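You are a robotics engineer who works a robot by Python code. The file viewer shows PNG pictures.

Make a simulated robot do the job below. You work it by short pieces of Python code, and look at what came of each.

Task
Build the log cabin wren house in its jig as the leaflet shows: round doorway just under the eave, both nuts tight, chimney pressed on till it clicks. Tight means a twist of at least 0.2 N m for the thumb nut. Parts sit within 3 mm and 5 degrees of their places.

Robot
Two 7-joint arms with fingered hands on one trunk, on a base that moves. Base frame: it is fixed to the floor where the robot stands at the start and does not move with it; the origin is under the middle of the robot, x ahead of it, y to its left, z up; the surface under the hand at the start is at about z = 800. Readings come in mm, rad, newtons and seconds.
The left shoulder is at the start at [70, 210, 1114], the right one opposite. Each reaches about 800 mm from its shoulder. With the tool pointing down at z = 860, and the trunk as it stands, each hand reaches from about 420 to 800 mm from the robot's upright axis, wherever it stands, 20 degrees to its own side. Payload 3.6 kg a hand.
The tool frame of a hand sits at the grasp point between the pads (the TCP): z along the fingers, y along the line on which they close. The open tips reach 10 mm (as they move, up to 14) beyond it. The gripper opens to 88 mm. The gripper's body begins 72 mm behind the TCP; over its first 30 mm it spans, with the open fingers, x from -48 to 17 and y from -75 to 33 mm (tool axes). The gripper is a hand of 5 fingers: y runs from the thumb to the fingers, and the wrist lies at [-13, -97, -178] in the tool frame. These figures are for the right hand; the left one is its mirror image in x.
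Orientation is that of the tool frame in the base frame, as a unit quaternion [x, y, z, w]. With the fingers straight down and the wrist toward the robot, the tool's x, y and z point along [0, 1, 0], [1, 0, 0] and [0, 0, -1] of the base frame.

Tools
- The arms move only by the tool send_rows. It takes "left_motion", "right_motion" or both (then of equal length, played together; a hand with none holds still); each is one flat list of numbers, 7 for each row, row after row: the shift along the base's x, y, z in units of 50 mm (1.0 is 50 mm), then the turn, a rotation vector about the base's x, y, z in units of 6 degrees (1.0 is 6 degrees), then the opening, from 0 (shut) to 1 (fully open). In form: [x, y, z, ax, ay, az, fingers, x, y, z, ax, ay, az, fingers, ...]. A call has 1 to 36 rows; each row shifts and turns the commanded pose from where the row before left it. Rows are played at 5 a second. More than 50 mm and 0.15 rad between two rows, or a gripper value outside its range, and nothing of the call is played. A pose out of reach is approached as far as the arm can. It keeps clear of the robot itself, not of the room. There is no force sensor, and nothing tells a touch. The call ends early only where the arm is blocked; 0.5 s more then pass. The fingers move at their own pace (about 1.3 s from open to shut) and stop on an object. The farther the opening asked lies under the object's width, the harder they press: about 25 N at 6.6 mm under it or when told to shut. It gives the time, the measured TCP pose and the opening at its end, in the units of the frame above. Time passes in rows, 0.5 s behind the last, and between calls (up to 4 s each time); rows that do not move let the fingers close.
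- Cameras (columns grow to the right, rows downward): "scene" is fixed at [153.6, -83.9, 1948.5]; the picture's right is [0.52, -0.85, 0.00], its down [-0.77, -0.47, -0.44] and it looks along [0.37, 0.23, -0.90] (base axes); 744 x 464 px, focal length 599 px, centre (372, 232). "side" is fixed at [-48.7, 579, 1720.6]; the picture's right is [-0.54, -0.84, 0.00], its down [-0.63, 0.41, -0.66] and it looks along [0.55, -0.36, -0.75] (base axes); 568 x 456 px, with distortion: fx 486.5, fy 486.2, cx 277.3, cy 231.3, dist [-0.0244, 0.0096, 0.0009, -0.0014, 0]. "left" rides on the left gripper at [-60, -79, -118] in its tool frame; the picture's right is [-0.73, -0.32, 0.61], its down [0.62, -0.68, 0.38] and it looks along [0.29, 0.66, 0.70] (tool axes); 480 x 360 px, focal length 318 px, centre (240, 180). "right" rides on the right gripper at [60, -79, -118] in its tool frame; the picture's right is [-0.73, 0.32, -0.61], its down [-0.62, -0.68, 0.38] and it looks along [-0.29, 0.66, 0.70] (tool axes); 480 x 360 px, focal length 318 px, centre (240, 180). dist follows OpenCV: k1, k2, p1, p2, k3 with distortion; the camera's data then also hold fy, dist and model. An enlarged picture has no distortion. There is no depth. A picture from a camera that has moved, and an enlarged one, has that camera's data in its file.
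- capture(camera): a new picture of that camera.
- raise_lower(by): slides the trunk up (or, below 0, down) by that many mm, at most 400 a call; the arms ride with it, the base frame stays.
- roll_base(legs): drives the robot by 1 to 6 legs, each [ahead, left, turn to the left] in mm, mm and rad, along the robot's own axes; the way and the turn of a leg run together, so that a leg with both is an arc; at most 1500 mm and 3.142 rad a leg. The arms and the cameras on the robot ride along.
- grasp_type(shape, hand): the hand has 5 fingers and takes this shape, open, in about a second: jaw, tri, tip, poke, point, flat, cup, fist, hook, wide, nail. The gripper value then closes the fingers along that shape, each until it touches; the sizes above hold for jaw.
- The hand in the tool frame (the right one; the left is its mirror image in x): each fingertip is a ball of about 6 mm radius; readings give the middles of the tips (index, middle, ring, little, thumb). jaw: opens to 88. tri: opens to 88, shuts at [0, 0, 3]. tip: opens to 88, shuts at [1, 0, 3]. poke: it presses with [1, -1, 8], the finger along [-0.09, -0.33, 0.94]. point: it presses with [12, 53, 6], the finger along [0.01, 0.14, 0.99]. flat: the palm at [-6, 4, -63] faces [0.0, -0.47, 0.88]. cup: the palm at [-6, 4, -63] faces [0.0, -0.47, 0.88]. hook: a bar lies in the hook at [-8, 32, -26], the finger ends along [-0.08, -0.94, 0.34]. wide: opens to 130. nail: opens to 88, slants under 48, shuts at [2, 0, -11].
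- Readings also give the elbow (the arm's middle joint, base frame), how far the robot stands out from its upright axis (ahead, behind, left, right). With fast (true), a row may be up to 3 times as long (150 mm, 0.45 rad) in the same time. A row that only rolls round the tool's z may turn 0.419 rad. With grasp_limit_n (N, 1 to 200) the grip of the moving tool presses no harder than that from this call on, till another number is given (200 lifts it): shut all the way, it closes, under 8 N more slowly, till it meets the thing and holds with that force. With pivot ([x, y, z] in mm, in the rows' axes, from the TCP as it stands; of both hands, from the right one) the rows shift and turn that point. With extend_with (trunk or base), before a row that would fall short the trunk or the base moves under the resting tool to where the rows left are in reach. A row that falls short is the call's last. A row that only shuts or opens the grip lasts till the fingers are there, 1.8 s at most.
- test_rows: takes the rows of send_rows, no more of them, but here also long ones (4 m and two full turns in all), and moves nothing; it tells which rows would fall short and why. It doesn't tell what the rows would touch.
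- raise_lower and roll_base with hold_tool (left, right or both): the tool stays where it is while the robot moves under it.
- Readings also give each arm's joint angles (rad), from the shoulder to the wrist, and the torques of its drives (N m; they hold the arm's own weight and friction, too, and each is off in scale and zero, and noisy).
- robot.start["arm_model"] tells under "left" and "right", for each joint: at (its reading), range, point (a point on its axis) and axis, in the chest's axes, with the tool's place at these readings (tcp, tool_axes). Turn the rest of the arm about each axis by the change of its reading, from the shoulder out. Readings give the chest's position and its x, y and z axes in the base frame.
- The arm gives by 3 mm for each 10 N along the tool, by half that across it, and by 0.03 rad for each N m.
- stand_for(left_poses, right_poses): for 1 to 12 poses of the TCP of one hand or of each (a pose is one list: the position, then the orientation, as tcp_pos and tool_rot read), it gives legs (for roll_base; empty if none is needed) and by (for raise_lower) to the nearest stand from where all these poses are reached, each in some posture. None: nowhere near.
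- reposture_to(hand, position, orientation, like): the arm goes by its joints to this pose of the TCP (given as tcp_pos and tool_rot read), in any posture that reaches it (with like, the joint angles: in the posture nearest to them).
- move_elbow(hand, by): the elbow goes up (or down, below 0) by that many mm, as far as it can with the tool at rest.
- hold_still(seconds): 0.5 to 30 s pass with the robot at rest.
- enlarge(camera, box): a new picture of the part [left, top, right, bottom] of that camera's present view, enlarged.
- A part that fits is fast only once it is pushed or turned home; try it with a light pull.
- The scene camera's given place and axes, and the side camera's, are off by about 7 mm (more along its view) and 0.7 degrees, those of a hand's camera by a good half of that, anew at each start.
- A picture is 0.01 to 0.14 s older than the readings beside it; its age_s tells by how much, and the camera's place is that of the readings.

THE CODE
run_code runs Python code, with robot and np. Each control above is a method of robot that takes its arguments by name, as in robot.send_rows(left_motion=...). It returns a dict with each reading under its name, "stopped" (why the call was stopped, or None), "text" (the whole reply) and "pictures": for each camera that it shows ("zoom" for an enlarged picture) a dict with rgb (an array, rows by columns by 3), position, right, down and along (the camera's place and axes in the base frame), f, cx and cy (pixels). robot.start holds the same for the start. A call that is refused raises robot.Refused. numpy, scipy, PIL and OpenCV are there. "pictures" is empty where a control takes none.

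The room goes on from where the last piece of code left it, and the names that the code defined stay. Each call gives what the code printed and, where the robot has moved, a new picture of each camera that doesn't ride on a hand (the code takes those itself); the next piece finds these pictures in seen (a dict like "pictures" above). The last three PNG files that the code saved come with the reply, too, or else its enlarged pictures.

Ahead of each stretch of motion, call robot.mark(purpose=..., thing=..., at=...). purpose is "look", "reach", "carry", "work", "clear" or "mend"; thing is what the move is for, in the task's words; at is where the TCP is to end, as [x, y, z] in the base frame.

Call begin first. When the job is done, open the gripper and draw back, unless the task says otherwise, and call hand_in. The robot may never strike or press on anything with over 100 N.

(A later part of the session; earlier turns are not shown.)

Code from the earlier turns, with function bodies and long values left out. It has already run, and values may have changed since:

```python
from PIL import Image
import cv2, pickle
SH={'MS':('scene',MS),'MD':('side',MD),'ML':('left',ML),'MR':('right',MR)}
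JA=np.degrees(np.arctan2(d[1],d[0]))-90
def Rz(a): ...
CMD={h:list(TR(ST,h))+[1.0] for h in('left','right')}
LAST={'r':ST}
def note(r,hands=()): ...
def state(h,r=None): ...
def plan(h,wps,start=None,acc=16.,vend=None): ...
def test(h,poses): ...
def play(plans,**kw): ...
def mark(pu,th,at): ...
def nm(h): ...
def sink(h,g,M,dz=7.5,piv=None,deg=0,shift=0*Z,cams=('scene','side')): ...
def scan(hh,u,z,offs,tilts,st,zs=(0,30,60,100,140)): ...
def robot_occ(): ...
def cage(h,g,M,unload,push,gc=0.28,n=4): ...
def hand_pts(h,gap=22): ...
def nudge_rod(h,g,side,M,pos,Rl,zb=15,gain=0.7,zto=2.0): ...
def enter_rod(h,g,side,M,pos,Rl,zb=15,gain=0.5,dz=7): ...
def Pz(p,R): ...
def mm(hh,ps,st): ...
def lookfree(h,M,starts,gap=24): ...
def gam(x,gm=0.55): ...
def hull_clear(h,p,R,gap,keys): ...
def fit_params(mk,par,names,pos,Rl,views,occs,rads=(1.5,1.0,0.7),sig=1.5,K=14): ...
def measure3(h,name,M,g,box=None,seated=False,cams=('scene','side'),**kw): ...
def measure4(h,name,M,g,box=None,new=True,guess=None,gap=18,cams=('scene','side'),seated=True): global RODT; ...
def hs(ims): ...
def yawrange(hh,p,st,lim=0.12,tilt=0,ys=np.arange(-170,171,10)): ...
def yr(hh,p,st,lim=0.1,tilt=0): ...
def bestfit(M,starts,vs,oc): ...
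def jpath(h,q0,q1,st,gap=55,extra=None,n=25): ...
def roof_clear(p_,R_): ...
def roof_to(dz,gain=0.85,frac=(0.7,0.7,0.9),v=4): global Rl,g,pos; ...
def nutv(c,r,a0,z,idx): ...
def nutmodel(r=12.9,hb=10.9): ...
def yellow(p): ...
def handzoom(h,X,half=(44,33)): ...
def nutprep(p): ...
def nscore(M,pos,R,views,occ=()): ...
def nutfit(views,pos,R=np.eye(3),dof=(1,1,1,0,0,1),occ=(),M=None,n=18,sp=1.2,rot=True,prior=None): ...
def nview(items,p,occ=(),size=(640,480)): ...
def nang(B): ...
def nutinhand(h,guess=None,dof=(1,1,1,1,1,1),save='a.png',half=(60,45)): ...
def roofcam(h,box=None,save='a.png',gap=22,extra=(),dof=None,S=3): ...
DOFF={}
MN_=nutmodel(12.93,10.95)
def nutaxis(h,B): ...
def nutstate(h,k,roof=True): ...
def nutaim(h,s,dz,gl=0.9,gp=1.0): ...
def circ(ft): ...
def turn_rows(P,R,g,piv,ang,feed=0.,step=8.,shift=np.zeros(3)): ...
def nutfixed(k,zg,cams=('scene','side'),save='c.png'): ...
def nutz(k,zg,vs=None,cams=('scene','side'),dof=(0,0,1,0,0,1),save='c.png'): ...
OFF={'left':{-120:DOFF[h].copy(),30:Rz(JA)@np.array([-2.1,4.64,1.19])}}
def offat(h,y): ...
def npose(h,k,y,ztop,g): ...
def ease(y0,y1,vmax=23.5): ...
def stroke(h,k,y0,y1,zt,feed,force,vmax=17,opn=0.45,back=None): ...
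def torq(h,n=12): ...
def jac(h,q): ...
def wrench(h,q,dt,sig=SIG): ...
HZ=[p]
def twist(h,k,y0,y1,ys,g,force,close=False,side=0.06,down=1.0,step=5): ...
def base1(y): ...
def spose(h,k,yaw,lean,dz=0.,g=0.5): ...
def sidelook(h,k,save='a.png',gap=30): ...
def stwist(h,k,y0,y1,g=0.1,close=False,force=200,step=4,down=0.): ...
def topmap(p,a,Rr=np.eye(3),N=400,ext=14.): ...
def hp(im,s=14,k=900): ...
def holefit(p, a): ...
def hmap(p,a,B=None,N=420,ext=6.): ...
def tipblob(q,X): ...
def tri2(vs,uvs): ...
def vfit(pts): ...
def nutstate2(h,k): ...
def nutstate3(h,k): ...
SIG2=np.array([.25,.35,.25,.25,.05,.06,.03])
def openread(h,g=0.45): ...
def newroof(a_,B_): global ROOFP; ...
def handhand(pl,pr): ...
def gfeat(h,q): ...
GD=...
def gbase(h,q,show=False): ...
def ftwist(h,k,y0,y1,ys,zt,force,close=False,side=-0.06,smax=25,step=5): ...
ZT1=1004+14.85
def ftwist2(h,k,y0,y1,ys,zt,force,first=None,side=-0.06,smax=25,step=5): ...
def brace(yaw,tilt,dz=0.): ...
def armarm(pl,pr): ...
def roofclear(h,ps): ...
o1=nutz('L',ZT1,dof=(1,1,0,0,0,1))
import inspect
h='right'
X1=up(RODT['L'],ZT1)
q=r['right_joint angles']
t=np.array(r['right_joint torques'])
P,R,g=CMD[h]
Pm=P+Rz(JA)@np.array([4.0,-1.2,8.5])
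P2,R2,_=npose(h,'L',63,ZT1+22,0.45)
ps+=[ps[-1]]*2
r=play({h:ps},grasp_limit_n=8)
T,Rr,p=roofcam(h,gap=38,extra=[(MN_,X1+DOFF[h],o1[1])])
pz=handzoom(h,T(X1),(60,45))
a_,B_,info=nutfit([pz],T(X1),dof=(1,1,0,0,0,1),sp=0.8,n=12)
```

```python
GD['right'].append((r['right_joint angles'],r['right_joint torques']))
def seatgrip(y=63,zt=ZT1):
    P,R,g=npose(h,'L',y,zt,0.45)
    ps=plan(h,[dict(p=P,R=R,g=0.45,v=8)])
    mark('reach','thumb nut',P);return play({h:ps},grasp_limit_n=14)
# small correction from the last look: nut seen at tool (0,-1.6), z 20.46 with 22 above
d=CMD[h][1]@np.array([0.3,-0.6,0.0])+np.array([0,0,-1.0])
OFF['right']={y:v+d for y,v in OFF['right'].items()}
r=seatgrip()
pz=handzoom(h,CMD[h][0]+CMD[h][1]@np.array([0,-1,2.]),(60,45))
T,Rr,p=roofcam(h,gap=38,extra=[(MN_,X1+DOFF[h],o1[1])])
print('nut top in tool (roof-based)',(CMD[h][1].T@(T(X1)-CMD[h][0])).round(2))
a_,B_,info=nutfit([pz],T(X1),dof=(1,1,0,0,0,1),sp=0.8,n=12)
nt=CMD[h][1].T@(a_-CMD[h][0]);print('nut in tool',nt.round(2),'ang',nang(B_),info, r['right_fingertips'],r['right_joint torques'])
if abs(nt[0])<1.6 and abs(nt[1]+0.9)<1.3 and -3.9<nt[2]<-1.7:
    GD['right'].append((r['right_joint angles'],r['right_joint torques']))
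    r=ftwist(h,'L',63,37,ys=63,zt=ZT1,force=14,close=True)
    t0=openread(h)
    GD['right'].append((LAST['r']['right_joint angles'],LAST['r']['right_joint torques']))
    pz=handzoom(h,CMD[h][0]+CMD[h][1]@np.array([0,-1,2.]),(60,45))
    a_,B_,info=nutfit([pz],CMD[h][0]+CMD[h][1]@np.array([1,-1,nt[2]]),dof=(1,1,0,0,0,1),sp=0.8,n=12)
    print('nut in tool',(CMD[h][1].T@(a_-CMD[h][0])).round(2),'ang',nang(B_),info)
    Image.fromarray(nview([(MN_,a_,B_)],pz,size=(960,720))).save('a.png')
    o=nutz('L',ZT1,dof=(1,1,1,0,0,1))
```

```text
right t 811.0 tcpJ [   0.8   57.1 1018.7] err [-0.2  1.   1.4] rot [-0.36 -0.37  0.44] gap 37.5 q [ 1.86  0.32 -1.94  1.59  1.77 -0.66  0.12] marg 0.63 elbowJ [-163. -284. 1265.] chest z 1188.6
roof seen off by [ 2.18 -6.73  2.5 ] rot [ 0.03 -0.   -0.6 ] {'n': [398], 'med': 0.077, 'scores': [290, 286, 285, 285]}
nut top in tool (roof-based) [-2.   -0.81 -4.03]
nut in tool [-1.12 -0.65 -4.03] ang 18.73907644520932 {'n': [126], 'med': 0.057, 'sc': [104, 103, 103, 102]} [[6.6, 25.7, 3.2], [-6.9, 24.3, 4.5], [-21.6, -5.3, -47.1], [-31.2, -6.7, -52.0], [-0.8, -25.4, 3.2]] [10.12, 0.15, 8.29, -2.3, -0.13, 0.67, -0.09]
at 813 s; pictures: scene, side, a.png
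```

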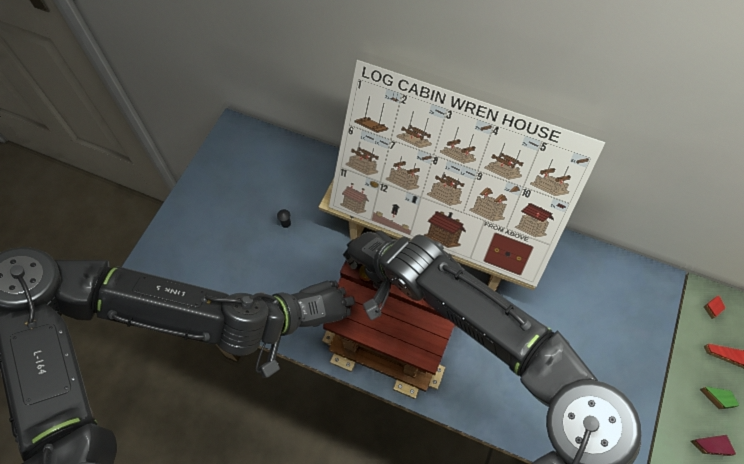

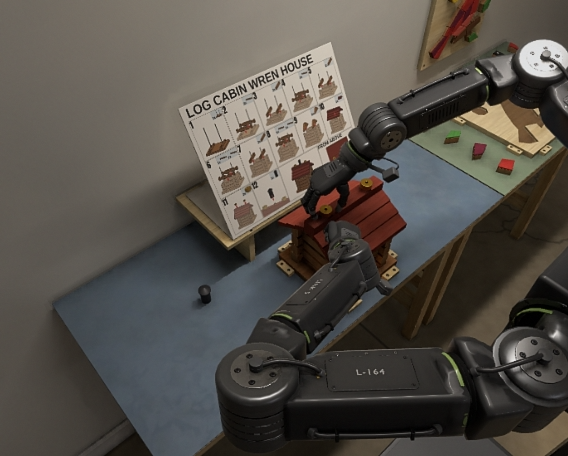

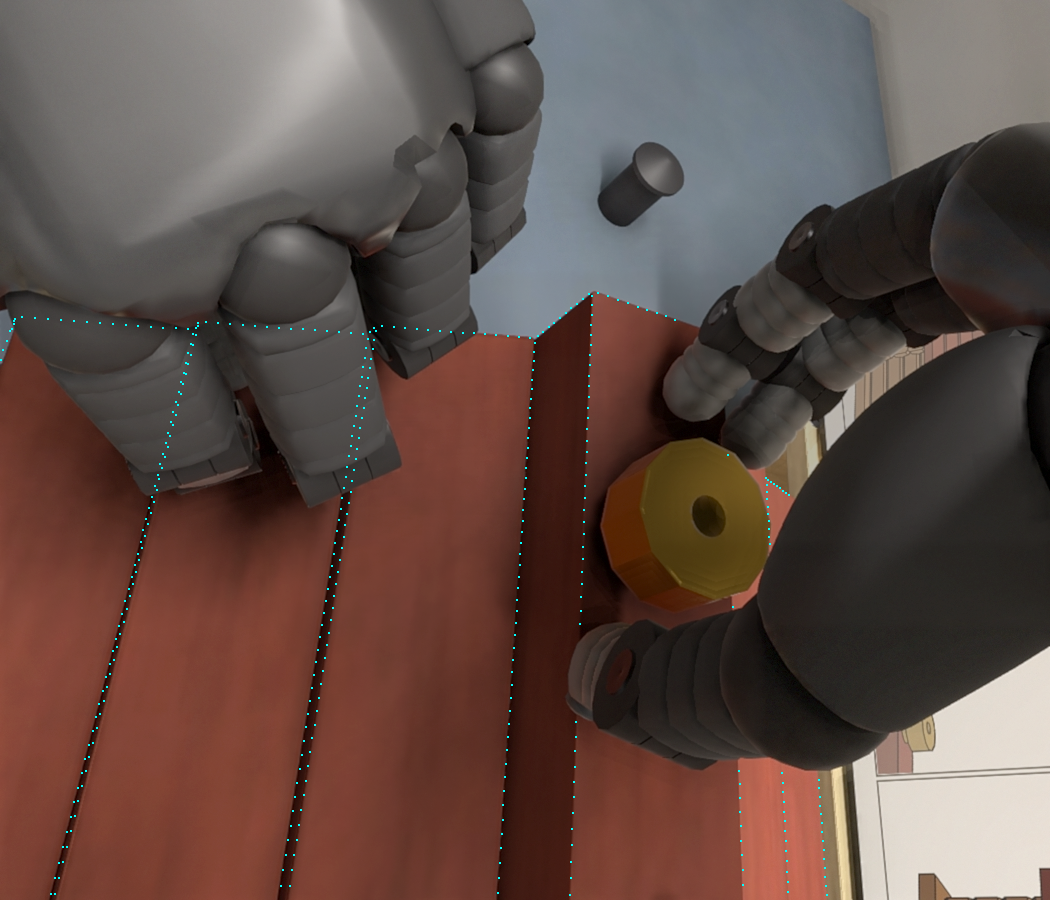

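```python
GD['right'].append((r['right_joint angles'],r['right_joint torques']))
d=CMD[h][1]@np.array([-0.8,0.1,0.0])+np.array([0,0,1.0])
OFF['right']={y:v+d for y,v in OFF['right'].items()}
def ftw(y0,y1,force=14,side=-0.06,smax=30,step=5,pre=(),zt=ZT1,k='L'):
    ps=list(pre);P,R,_=npose(h,k,y0,zt,0.45);ps+=[(P,R,0.45),(P,R,0.)]
    for y in ease(y0,y1,step):
        P,R,_=npose(h,k,y,zt,0.);ps.append((P+side*min(smax,y0-y)*R[:,0],R,0.))
    mark('work','thumb nut',ps[-1][0]);r=play({h:ps},grasp_limit_n=force);t=np.array(r[h+'_joint torques']);q=r[h+'_joint angles'];ft=np.array(r[h+'_fingertips']);c=circ(ft)
    cap=robot.capture(camera=h)['pictures'][h]
    r2=play({h:[(ps[-1][0],ps[-1][1],0.45)]},grasp_limit_n=force)
    t0=np.array(r2[h+'_joint torques'])
    for nm_,tb in (('baseline',gbase(h,q)),('paired',t0)):
        w,sd,res=wrench(h,q,t-tb,SIG2);print('  ',nm_,'wrench',w,'+-%.2f'%sd[5],'about nut %.2f'%(w[5]-(c[0]*w[1]-c[1]*w[0])/1000),'res',res)
    print('  tips',ft[[0,1,4]].tolist(),'centre',c.round(1),'R %.1f'%np.linalg.norm(ft[0,:2]-c),'gap',r[h+'_finger_gap'],'tau',t,t0)
    GD[h].append((r2[h+'_joint angles'],r2[h+'_joint torques']))
    Image.fromarray(gam(cap['rgb'])).crop((150,160,330,295)).resize((960,720),Image.BICUBIC).save('b.png');return r,r2
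ra,rb=ftw(63,37)
pz=handzoom(h,CMD[h][0]+CMD[h][1]@np.array([0,-1,2.]),(60,45))
a_,B_,info=nutfit([pz],CMD[h][0]+CMD[h][1]@np.array([1,-1,-3.0]),dof=(1,1,0,0,0,1),sp=0.8,n=12)
print('nut in tool',(CMD[h][1].T@(a_-CMD[h][0])).round(2),'ang',nang(B_),info)
Image.fromarray(nview([(MN_,a_,B_)],pz,size=(960,720))).save('a.png')
o=nutz('L',ZT1,dof=(1,1,1,0,0,1))
```

```text
right t 815.7 tcpJ [   9.5   56.  1023.1] err [7.  0.8 4.8] rot [ 0.02 -0.41  0.21] gap 0.0 q [ 2.05  0.22 -2.12  1.69  1.44 -0.65  0.97] marg 0.44 elbowJ [-178. -257. 1316.] chest z 1188.1
right t 817.0 tcpJ [   4.    57.4 1018.5] err [1.5 2.3 0.2] rot [-0.41 -0.02  0.32] gap 39.3 q [ 2.04  0.22 -2.12  1.7   1.44 -0.65  0.98] marg 0.44 elbowJ [-176. -257. 1316.] chest z 1187.2
   baseline wrench [  9.54 -19.95   4.61  -0.2   -0.23   0.07] +-0.06 about nut 0.09 res [ 1.01 -0.86 -1.    1.99 -0.24  0.01  0.08]
   paired wrench [ 10.02 -20.04   5.14  -0.17  -0.24   0.06] +-0.06 about nut 0.08 res [ 0.99 -1.09 -0.93  1.77 -0.22 -0.    0.07]
  tips [[10.0, 5.7, 4.0], [-8.2, -4.8, -1.3], [2.2, 11.9, -4.3]] centre [0.3 1.5] R 10.6 gap 0.0 tau [ 4.93 -4.49  5.23  7.35  2.02 -0.32 -0.07] [ 9.75  1.14  7.56 -3.81 -0.32  0.31 -0.1 ]
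nut in tool [ 2.83 -2.78 -3.  ] ang 24.262121925654412 {'n': [125], 'med': 0.126, 'sc': [73, 72, 71, 71]}
nut top above ridge 19.42 ang 24.2 uv [-1.64 63.32] ['19.42/24/112'] {'n': [141], 'med': 0.066, 'sc': [112, 111, 111, 109]} lean [0. 0.]
at 820 s; pictures: scene, side, b.png, a.png, c.png
```

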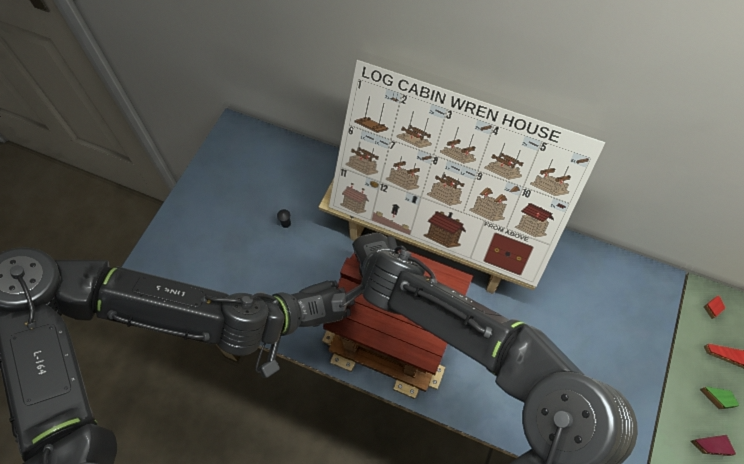

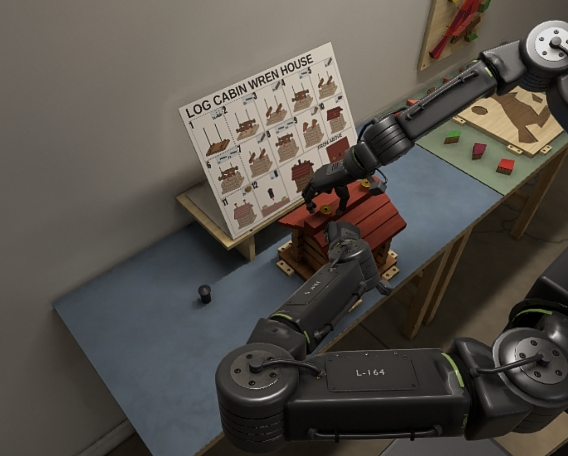

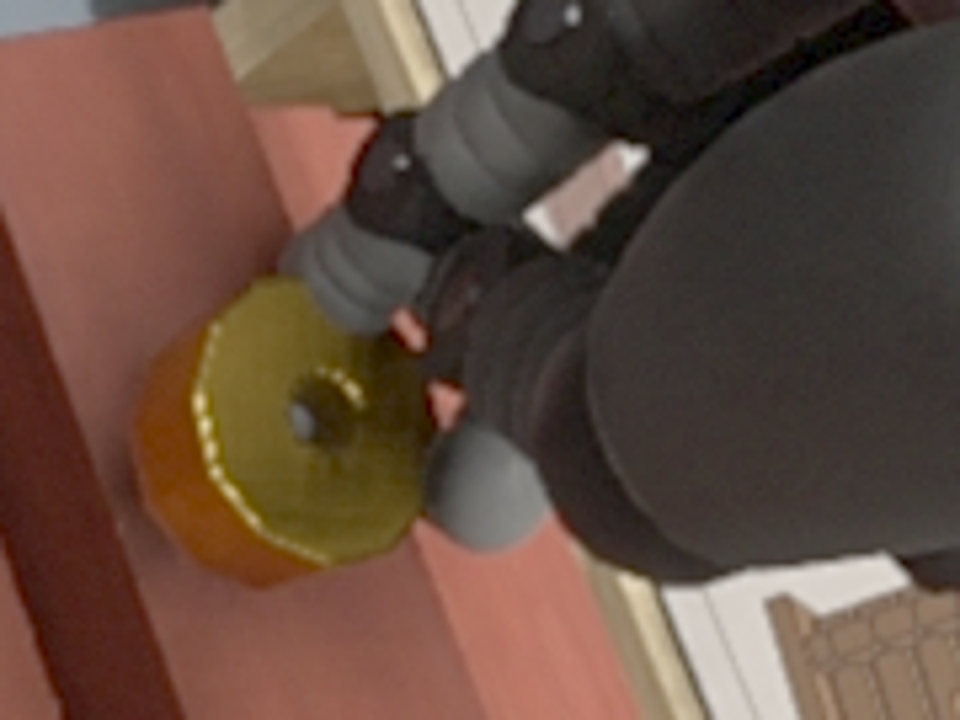

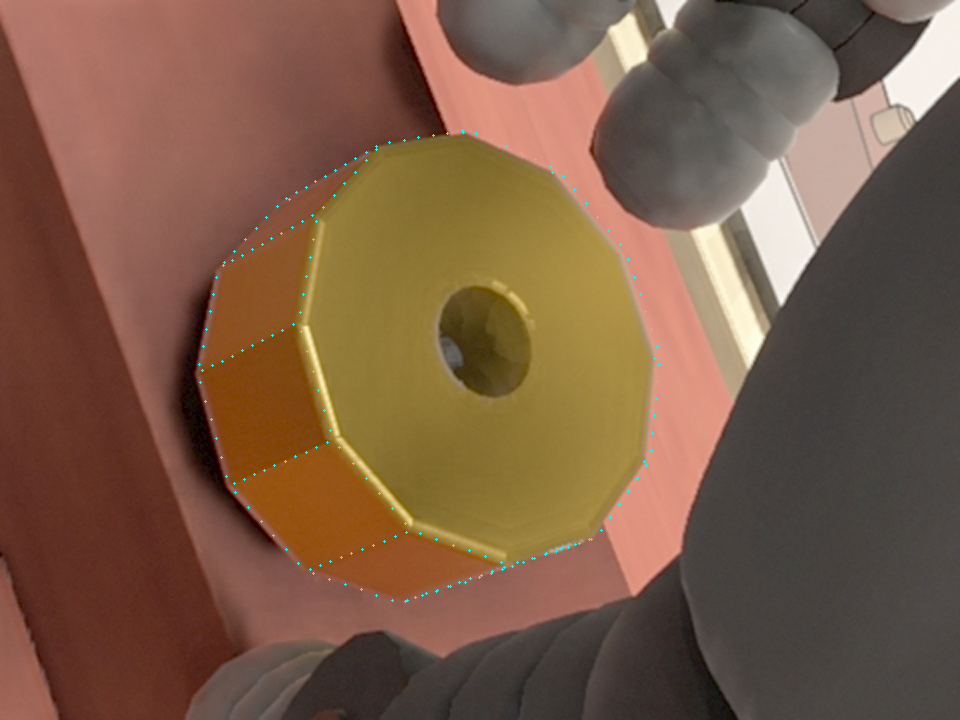

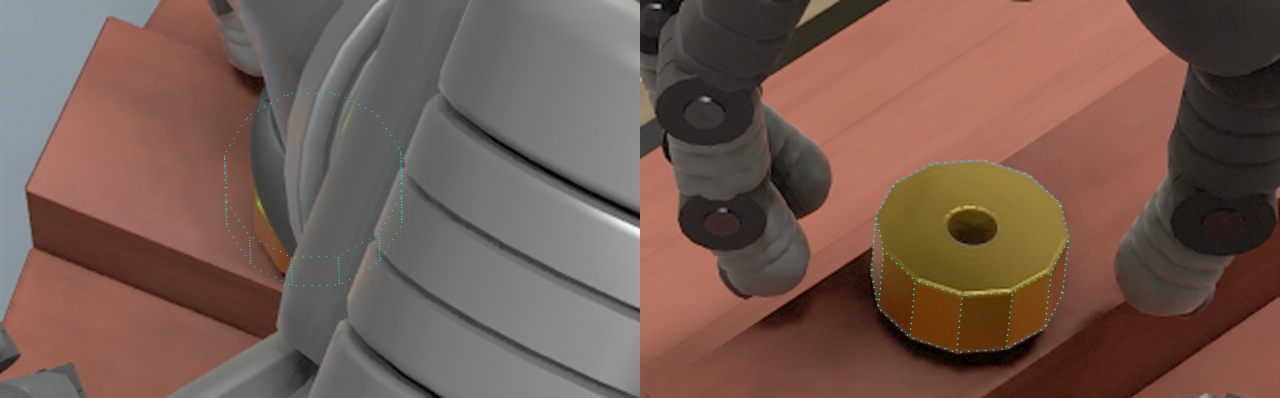

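```python
import types
import linecache
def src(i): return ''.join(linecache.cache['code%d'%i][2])
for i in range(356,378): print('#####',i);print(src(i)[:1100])
```

```text
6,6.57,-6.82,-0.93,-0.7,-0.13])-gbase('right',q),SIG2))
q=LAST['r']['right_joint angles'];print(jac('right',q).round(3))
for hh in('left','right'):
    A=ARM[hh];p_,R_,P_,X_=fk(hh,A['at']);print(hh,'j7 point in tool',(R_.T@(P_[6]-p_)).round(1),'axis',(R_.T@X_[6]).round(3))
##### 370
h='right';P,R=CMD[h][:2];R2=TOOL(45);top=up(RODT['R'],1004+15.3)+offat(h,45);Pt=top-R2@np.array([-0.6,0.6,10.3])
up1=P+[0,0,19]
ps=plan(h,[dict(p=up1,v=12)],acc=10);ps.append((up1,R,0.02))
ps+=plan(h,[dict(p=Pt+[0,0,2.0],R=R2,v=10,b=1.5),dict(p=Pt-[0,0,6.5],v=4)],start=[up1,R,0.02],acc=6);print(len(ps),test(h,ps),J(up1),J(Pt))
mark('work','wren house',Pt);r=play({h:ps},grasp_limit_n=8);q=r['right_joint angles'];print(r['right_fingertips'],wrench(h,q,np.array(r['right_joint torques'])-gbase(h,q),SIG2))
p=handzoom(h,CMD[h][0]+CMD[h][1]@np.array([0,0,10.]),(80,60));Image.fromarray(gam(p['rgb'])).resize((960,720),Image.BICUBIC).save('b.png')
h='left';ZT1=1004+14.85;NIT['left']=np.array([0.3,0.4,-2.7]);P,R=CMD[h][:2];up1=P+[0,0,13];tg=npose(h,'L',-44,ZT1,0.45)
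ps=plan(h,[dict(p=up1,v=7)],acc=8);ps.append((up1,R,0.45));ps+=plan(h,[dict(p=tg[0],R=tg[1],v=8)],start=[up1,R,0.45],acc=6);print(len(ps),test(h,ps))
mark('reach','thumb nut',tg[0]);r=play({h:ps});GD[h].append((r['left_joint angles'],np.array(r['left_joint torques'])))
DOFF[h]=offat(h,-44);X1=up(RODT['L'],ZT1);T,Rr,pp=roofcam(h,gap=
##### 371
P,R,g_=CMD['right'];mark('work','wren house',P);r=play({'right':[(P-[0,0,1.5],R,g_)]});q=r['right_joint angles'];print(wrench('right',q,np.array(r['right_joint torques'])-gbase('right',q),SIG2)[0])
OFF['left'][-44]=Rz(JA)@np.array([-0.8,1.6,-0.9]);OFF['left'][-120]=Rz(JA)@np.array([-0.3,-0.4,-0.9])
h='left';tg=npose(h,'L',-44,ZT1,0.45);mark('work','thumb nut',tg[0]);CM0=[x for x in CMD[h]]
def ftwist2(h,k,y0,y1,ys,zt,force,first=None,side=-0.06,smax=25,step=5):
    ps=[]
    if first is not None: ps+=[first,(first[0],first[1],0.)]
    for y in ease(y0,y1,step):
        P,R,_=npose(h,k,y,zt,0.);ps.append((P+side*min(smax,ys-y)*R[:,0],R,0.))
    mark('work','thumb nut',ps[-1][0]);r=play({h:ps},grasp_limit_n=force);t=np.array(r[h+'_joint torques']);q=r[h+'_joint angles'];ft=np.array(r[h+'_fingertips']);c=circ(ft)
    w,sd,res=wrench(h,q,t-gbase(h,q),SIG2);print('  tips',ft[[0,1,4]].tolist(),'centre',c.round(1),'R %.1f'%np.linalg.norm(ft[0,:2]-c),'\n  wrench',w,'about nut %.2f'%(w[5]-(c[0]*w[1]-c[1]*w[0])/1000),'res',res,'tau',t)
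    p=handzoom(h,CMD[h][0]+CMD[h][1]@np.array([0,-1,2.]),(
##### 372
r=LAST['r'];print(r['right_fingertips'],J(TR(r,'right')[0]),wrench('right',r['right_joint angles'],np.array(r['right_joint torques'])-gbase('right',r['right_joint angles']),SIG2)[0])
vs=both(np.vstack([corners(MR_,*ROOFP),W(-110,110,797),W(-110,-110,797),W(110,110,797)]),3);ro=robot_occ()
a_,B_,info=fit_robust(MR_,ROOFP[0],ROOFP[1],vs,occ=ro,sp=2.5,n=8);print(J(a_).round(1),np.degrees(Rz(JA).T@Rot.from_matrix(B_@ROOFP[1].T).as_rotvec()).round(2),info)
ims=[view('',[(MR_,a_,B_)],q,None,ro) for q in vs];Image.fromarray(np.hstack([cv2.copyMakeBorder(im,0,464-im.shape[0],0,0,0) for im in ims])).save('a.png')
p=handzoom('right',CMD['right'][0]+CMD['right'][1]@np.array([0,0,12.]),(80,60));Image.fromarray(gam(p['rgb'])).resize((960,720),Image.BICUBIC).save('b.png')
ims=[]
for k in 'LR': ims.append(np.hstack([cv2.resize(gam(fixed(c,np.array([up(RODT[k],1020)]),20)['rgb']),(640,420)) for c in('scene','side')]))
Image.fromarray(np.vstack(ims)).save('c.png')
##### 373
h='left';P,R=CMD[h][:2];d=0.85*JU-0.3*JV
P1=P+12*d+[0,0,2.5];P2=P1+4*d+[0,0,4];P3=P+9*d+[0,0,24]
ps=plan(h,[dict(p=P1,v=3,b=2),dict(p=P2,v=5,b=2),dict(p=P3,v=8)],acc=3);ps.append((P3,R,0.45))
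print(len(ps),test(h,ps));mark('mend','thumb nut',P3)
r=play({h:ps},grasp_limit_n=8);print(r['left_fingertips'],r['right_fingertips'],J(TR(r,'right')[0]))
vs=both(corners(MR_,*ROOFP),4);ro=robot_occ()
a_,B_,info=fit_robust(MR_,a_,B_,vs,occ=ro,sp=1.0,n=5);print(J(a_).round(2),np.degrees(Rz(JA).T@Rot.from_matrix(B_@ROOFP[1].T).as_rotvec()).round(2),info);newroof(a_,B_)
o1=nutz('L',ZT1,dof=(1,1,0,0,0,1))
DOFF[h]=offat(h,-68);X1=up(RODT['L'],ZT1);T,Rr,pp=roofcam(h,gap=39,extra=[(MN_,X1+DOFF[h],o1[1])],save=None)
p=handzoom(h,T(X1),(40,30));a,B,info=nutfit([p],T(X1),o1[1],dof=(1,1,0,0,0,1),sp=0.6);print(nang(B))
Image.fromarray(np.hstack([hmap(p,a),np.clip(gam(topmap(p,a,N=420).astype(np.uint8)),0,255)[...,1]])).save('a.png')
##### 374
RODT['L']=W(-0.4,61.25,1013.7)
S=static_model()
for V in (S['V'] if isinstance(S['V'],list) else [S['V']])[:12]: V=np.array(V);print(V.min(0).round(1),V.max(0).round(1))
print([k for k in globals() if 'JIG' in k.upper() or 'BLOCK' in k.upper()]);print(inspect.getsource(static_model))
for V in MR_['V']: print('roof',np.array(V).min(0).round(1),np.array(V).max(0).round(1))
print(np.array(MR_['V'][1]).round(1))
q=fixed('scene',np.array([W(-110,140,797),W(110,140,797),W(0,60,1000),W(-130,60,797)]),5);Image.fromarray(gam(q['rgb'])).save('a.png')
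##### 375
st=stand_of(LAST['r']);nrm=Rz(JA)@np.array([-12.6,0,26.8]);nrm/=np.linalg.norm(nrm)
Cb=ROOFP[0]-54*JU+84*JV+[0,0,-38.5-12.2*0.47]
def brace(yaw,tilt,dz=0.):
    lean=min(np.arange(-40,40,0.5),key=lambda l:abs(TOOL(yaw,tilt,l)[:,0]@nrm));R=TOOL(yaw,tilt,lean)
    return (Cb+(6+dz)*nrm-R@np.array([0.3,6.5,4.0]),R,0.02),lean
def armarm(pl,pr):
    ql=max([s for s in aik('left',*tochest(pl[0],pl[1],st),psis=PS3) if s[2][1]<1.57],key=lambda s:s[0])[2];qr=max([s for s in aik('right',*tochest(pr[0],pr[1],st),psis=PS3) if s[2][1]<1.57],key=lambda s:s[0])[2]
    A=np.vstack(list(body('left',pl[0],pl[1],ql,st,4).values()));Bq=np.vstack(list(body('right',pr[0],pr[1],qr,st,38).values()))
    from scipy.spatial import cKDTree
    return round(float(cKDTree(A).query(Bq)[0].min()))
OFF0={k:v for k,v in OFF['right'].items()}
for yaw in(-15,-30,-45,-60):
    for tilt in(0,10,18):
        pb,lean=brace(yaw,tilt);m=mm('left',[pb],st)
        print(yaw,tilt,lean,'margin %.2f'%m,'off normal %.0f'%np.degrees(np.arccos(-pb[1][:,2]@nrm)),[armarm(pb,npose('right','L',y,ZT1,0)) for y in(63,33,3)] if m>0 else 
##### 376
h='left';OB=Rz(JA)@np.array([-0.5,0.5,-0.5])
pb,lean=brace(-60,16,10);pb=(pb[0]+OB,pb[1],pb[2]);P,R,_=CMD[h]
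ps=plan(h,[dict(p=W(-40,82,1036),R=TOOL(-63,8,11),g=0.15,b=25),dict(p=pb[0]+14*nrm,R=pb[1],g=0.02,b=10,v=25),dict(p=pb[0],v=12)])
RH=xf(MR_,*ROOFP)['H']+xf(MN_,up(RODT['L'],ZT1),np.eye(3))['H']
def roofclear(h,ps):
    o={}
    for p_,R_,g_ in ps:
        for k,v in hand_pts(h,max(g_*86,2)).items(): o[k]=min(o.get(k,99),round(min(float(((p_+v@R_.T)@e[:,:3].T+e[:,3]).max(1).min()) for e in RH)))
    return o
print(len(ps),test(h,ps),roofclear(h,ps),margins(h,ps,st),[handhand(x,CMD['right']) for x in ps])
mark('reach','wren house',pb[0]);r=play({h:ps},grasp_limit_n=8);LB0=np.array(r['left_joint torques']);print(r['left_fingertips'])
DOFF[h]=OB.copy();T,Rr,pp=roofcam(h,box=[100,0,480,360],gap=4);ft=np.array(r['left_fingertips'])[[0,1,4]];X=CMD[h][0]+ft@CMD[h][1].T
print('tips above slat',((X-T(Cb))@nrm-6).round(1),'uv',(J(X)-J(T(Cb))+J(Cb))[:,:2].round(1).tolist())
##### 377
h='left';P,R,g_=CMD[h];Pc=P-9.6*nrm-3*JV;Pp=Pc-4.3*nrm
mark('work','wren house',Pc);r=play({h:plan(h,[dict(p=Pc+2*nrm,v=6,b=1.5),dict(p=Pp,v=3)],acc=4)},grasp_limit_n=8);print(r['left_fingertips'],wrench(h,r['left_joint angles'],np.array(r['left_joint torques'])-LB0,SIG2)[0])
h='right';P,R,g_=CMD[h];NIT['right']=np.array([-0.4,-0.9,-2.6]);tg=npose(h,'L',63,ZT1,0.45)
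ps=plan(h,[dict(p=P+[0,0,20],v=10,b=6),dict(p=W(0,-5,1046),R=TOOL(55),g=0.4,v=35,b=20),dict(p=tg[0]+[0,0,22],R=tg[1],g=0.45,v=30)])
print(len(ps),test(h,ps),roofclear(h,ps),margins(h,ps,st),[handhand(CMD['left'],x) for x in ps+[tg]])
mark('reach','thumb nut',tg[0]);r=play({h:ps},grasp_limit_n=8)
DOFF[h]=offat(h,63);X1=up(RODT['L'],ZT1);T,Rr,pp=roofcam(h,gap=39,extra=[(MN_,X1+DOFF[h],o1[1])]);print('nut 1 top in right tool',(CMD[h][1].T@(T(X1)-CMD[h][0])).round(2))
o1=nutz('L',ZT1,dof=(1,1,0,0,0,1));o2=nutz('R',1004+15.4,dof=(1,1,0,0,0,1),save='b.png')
at 820 s; pictures: none, as the robot has not moved
```

```python
print('R first firm nut2',wrench('right',[2.07,0.6,-2.18,1.88,1.54,-0.57,0.56],np.array([10.91,1.16,6.57,-6.82,-0.93,-0.7,-0.13])-gbase('right',[2.07,0.6,-2.18,1.88,1.54,-0.57,0.56]),SIG2)[0])
q=[2.03,0.24,-2.11,1.7,1.46,-0.64,0.9];print('nut1 first',wrench('right',q,np.array([10.17,1.97,6.33,-5.52,-0.61,-0.2,-0.16])-gbase('right',q),SIG2)[0])
def aim(y,zt=ZT1,k='L'):
    y0=yr(CMD[h][1]) if False else np.degrees(np.arctan2(CMD[h][1][1,1],CMD[h][1][0,1]))-JA
    ps=[npose(h,k,yy,zt,0.45) for yy in ease(y0,y,14)]
    mark('reach','thumb nut',ps[-1][0]);r=play({h:ps},grasp_limit_n=14);GD[h].append((r[h+'_joint angles'],r[h+'_joint torques']));return r
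def lookn(save='b.png'):
    DOFF[h]=offat(h,60);T,Rr,p=roofcam(h,gap=38,extra=[(MN_,X1+DOFF[h],o1[1])],save=None)
    pz=handzoom(h,CMD[h][0]+CMD[h][1]@np.array([0,-1,2.]),(60,45))
    a_,B_,info=nutfit([pz],T(X1),dof=(1,1,0,0,0,1),sp=0.8,n=12);nt=CMD[h][1].T@(a_-CMD[h][0])
    print('nut in tool: by roof',(CMD[h][1].T@(T(X1)-CMD[h][0])).round(2),'direct',nt.round(2),'ang %.1f'%nang(B_),info['sc'])
    if save: Image.fromarray(nview([(MN_,a_,B_)],pz,size=(960,720))).save(save)
    return nt,nang(B_)
r=aim(59);print(r['right_fingertips'],r['right_joint torques'])
nt,an=lookn()
```

```text
R first firm nut2 [-8.35 -2.17 -2.53  0.07 -0.02  0.33]
nut1 first [-4.05  0.99 -0.04  0.03  0.03  0.07]
right t 821.0 tcpJ [   2.5   57.  1019.6] err [0.8 1.  1.3] rot [-0.36  0.01  0.36] gap 39.3 q [ 1.91  0.31 -1.98  1.61  1.74 -0.64  0.24] marg 0.58 elbowJ [-171. -286. 1274.] chest z 1187.2
[[7.7, 26.0, 3.2], [-7.6, 25.9, 4.2], [-21.3, -6.0, -47.0], [-30.5, -7.9, -52.0], [0.7, -25.7, 2.9]] [9.67, 0.92, 8.55, -3.14, -0.06, 0.53, -0.14]
roof seen off by [ 0.43 -6.08  0.59] rot [-0.02  0.15 -0.43] {'n': [406], 'med': 0.072, 'scores': [290, 289, 282, 279]}
nut in tool: by roof [ 0.61 -1.29 -1.09] direct [ 1.39 -1.06 -1.09] ang 24.6 [90, 90, 89, 89]
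at 827 s; pictures: scene, side, b.png
```

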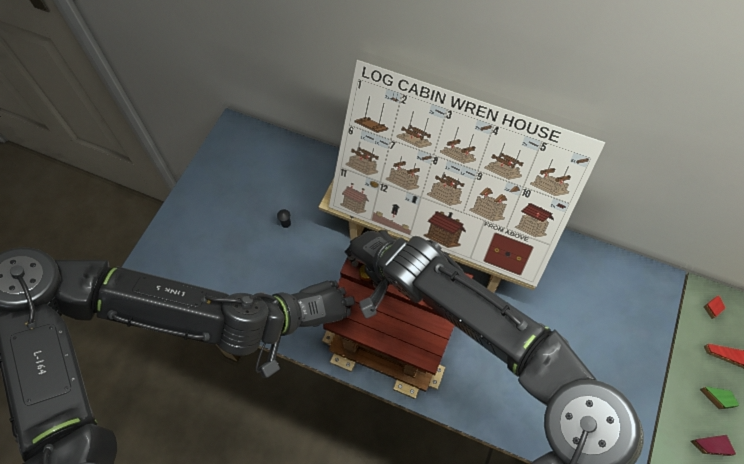

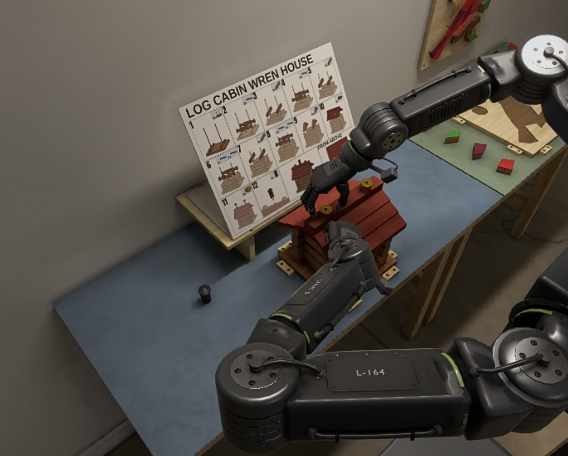

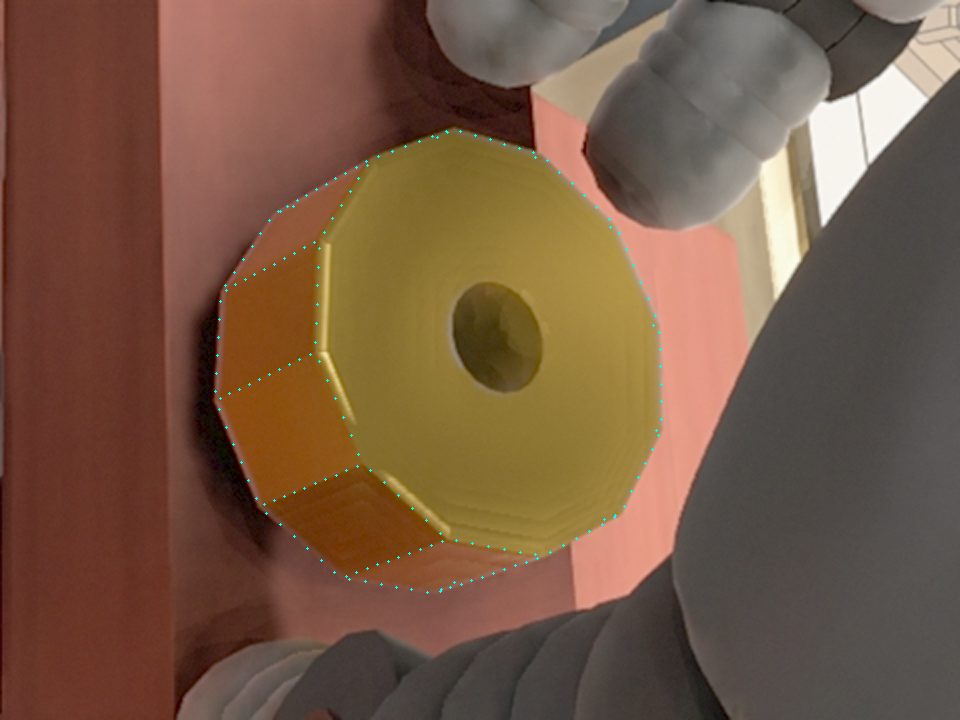

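```python
def recentre(nt,want=(-0.2,-1.0,-2.3),gain=(1,0.7,0.5)):
    d=CMD[h][1]@((np.array(nt)-want)*gain);OFF[h]={y:v+d for y,v in OFF[h].items()};print('shift',(Rz(JA).T@d).round(2))
TWL=[]
def tread(r,tb=None):
    t=np.array(r[h+'_joint torques']);q=r[h+'_joint angles'];ft=np.array(r[h+'_fingertips']);c=circ(ft)
    w,sd,res=wrench(h,q,t-(gbase(h,q) if tb is None else tb),SIG2);T_=w[5]-(c[0]*w[1]-c[1]*w[0])/1000
    ph=np.degrees(np.arctan2(-(ft[4,0]-c[0]),-(ft[4,1]-c[1])));Rr=np.linalg.norm(ft[0,:2]-c)
    print('   tips',ft[[0,1,4]].tolist(),'c',c.round(1),'R %.1f'%Rr,'thumb %.0f deg'%ph,'gap',r[h+'_finger_gap'],'F',w[:3].round(1),'T %.2f'%T_,'tau',t);return T_,ph,Rr
def firm(y0,first=18,inc=7,ymin=30,force=14,side=-0.06,Tmax=0.28,phmax=22,zt=ZT1,k='L'):
    def pz_(y):
        P,R,_=npose(h,k,y,zt,0.);return (P+side*(y0-y)*R[:,0],R,0.)
    P,R,_=npose(h,k,y0,zt,0.45);ps=[(P,R,0.45),(P,R,0.)];y=y0;yn=y0-first;caps=[];rs=[]
    while True:
        ps+=[pz_(yy) for yy in ease(y,yn,6)];mark('work','thumb nut',ps[-1][0]);r=play({h:ps},grasp_limit_n=force);ps=[];y=yn
        rs.append(r);T_,ph,Rr=tread(r);caps.append(robot.capture(camera=h)['pictures'][h])
        if r['stopped'] or T_>=Tmax or ph>=phmax or Rr<12.0 or y-inc<ymin or np.array(r[h+'_fingertips'])[4,1]>-5: break
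        yn=y-inc
    r2=play({h:[(CMD[h][0],CMD[h][1],0.45)]},grasp_limit_n=force);GD[h].append((r2[h+'_joint angles'],r2[h+'_joint torques']))
    print('paired:');tread(r,np.array(r2[h+'_joint torques']));TWL.append((y0,y,rs,r2,caps))
    Image.fromarray(np.hstack([cv2.resize(gam(c['rgb'])[175:295,170:300],(520,480),interpolation=cv2.INTER_CUBIC) for c in caps])).save('a.png');return y
recentre((1.6,-1.3,-1.5))
ye=firm(59)
nt,an=lookn()
```

```text
shift [-1.65  0.75 -0.4 ]
right t 829.9 tcpJ [   3.1   52.3 1023.1] err [ 2.5 -4.   5.3] rot [-0.22 -0.4   0.02] gap 6.9 q [ 2.07  0.23 -2.14  1.7   1.5  -0.6   0.87] marg 0.42 elbowJ [-181. -260. 1314.] chest z 1185.9
   tips [[11.2, 19.4, 5.2], [-7.7, -0.9, -1.5], [-1.1, -3.6, 0.2]] c [ 0.7 10.2] R 13.9 thumb 7 deg gap 6.9 F [19.2 -1.6 13.3] T -0.01 tau [ 2.59 -9.12  7.33  6.99  1.75  2.5   0.19]
right t 831.2 tcpJ [   1.4   55.6 1019.6] err [ 0.9 -0.7  1.8] rot [-0.17 -0.3   0.24] gap 39.6 q [ 2.06  0.22 -2.15  1.7   1.49 -0.59  0.88] marg 0.42 elbowJ [-179. -258. 1318.] chest z 1186.5
paired:
   tips [[11.2, 19.4, 5.2], [-7.7, -0.9, -1.5], [-1.1, -3.6, 0.2]] c [ 0.7 10.2] R 13.9 thumb 7 deg gap 6.9 F [19.4 -1.7 13.5] T -0.02 tau [ 2.59 -9.12  7.33  6.99  1.75  2.5   0.19]
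roof seen off by [ 0.6  -6.3   0.87] rot [ 0.04  0.21 -0.61] {'n': [340], 'med': 0.046, 'scores': [250, 249, 249, 249]}
nut in tool: by roof [-1.25 -0.63 -1.92] direct [-0.36 -0.24 -1.92] ang 11.4 [83, 83, 83, 83]
at 838 s; pictures: scene, side, a.png, b.png
```

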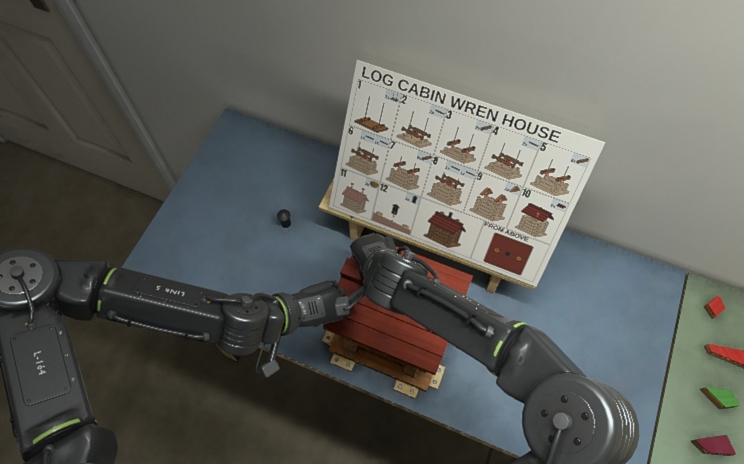

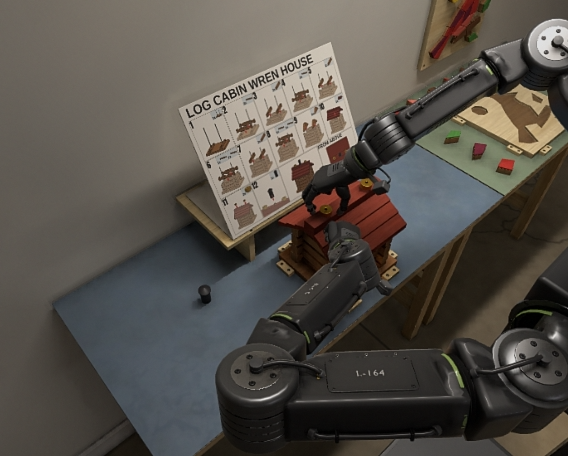

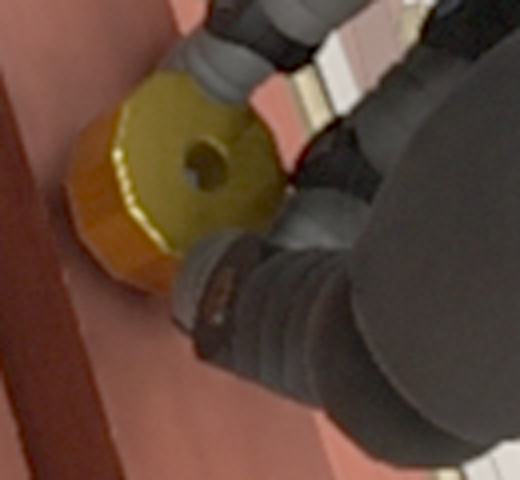

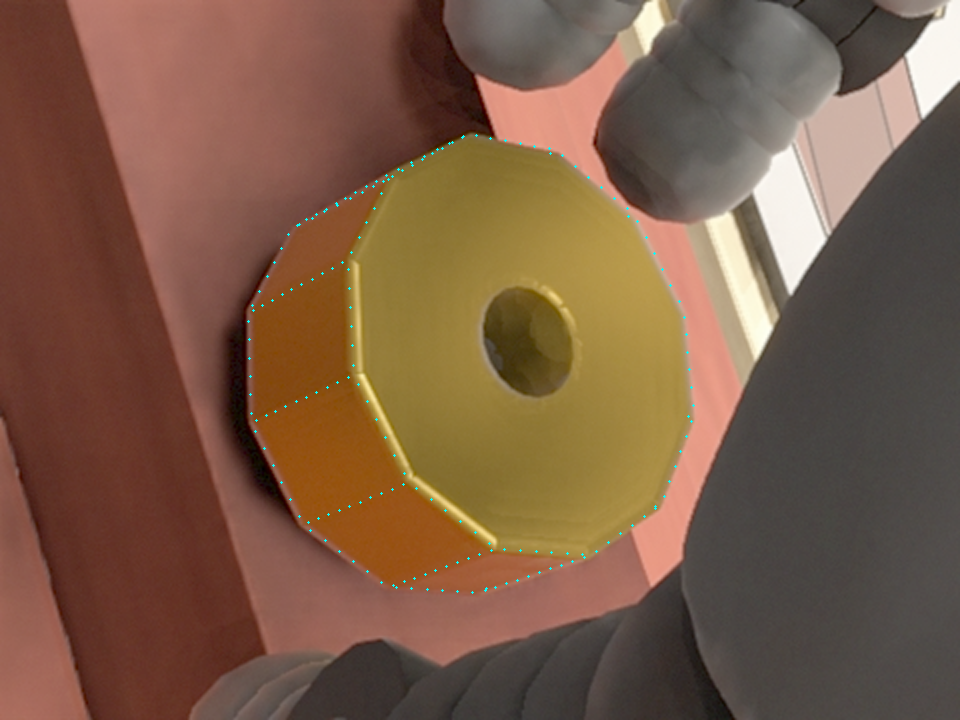

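```python
recentre(nt,want=(0.6,-0.9,-2.8),gain=(0.7,0.7,0.8))
print([handhand(CMD['left'],npose(h,'L',y,ZT1,0.45)) for y in (30,50,76,100)])
r=aim(76);print(r['right_fingertips'],r['right_joint torques'])
nt,an=lookn()
if np.abs(nt-np.array([-0.2,-1.0,-2.6])).max()<2.2:
    recentre(nt,want=(-0.2,-1.0,-2.6),gain=(0.8,0.6,0.4))
    ye=firm(76,first=22,inc=12,ymin=29,force=9,side=-0.03,phmax=26)
    nt,an=lookn()
```

```text
shift [ 0.79 -0.2  -0.7 ]
[24, 31, 25, 17]
right t 839.0 tcpJ [   0.7   56.4 1018.3] err [-0.4 -0.   1.2] rot [ 0.11 -0.02  0.47] gap 39.6 q [ 1.77  0.33 -1.82  1.49  1.97 -0.78 -0.31] marg 0.64 elbowJ [-159. -289. 1240.] chest z 1186.6
[[7.4, 26.4, 2.7], [-7.3, 25.5, 3.5], [-21.4, -6.0, -46.5], [-31.2, -4.8, -52.5], [0.3, -27.2, 2.6]] [10.71, 0.44, 8.53, -1.72, 0.03, 0.65, -0.08]
roof seen off by [ 1.15 -5.17  0.63] rot [-0.22  0.02 -0.55] {'n': [483], 'med': 0.078, 'scores': [342, 342, 342, 342]}
nut in tool: by roof [-0.24 -0.22 -2.16] direct [ 0.24  0.26 -2.16] ang 14.8 [78, 78, 78, 78]
shift [-0.16  0.82 -0.18]
right t 848.0 tcpJ [   3.4   54.  1020.1] err [ 2.3 -3.1  3.1] rot [0.22 0.53 0.08] gap 4.5 q [ 1.97  0.28 -2.07  1.63  1.72 -0.58  0.4 ] marg 0.50 elbowJ [-171. -275. 1292.] chest z 1186.8
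   tips [[11.3, 14.9, 6.0], [-7.3, 1.4, 1.7], [-3.0, -9.1, 2.6]] c [7.1 1.2] R 14.4 thumb 44 deg gap 4.5 F [13.3  5.2  2.6] T -0.42 tau [ 8.17 -6.99 11.33  2.68  0.87  2.22 -0.09]
right t 849.4 tcpJ [   3.3   59.5 1019.3] err [2.2 2.4 2.3] rot [-0.09 -0.21  0.44] gap 39.2 q [ 1.98  0.27 -2.08  1.64  1.7  -0.57  0.42] marg 0.49 elbowJ [-172. -272. 1295.] chest z 1187.6
paired:
   tips [[11.3, 14.9, 6.0], [-7.3, 1.4, 1.7], [-3.0, -9.1, 2.6]] c [7.1 1.2] R 14.4 thumb 44 deg gap 4.5 F [13.5  5.1  2.4] T -0.42 tau [ 8.17 -6.99 11.33  2.68  0.87  2.22 -0.09]
roof seen off by [ 0.6  -5.72  0.69] rot [ 0.17  0.12 -0.61] {'n': [353], 'med': 0.058, 'scores': [259, 259, 259, 259]}
nut in tool: by roof [-0.69 -1.45 -2.69] direct [ 0.26 -0.85 -2.69] ang 1.9 [96, 95, 95, 95]
at 856 s; pictures: scene, side, a.png, b.png
```

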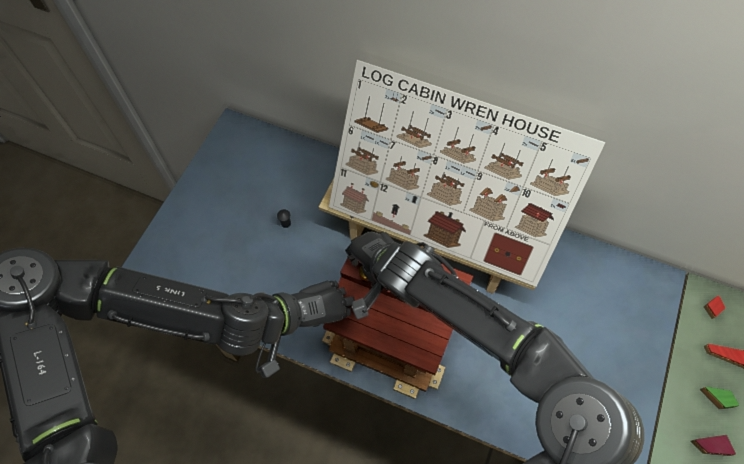

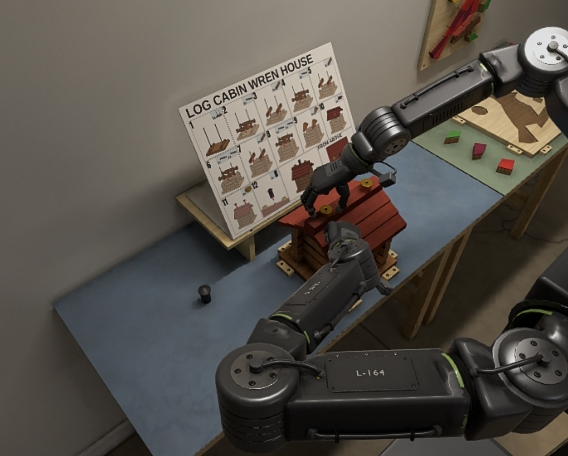

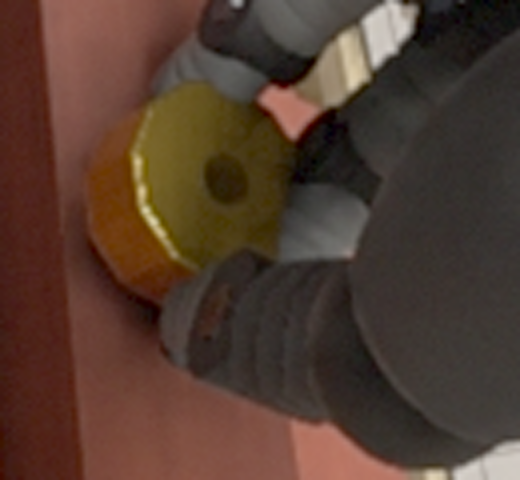

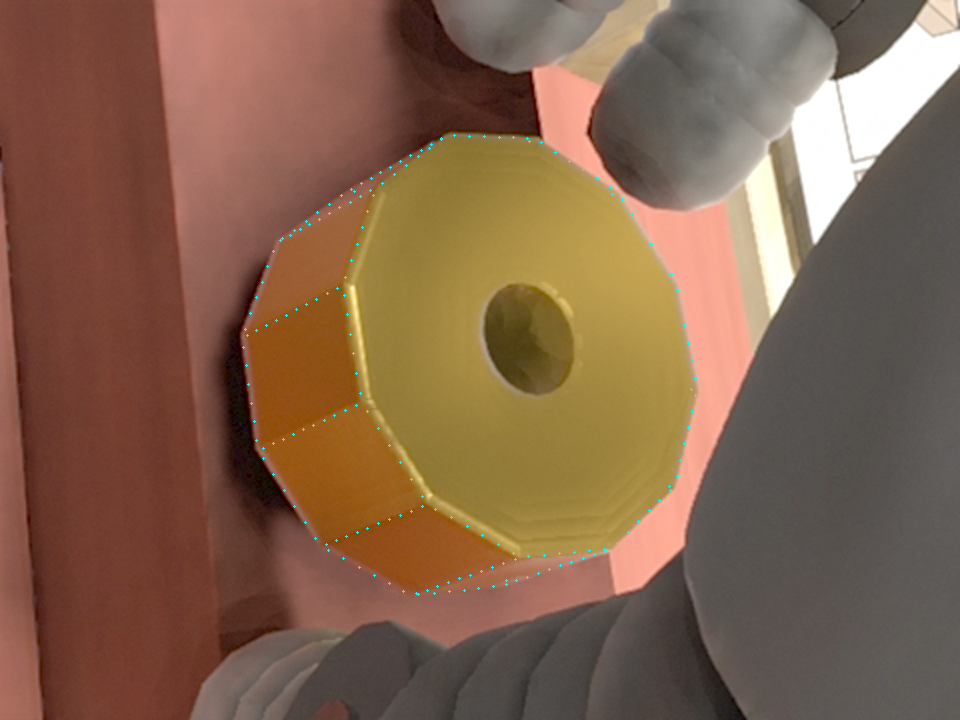

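```python
ims=[]
for k in ['R52','R53','R54','R55','R56','R57','R58','R59','R60','R61','L128','L131']:
    p=SH[k][1];hh=SH[k][0];im=gam(p['rgb'])
    # crop about the TCP
    S=p['f']/318.;u0,v0=(232,232) if hh=='right' else (248,232)
    cx=p['cx']+(u0-240)*S;cy=p['cy']+(v0-180)*S;w=int(55*S)
    c=im[max(0,int(cy-w)):int(cy+w),max(0,int(cx-w)):int(cx+w)];c=cv2.resize(c,(330,330));cv2.putText(c,k,(5,20),0,0.7,(255,255,0),2);ims.append(c)
Image.fromarray(np.vstack([np.hstack(ims[i:i+4]) for i in (0,4,8)])).save('a.png')
print(len(HZ));Image.fromarray(np.hstack([cv2.resize(gam(p['rgb']),(400,300)) for p in HZ[:4]])).save('b.png')
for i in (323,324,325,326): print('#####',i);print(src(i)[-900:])
```

```text
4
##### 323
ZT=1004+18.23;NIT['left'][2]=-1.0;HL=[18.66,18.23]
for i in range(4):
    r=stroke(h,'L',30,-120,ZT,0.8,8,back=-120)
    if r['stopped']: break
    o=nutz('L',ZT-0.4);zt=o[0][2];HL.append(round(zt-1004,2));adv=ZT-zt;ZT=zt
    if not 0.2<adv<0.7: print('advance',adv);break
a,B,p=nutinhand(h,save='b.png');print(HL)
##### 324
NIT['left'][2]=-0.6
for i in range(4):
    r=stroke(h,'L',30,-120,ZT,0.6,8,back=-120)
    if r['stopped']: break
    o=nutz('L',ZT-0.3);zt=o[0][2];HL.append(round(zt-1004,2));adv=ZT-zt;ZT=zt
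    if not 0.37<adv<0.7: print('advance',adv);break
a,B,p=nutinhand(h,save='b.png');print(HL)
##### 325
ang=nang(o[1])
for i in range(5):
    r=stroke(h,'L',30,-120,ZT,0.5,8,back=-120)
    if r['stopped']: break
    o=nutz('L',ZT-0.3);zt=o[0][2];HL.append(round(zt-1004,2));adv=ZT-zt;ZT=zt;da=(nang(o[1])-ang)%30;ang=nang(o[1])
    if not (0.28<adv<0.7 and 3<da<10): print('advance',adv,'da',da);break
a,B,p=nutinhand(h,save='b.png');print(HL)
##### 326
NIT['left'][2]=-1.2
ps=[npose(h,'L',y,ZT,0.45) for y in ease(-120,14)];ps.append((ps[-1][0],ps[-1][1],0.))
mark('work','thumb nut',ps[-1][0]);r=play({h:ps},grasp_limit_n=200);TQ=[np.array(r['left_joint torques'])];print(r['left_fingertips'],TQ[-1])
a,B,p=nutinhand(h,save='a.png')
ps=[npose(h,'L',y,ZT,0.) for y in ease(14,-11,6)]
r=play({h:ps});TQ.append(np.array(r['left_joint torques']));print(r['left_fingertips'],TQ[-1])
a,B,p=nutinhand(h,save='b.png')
at 856 s; pictures: a.png, b.png
```

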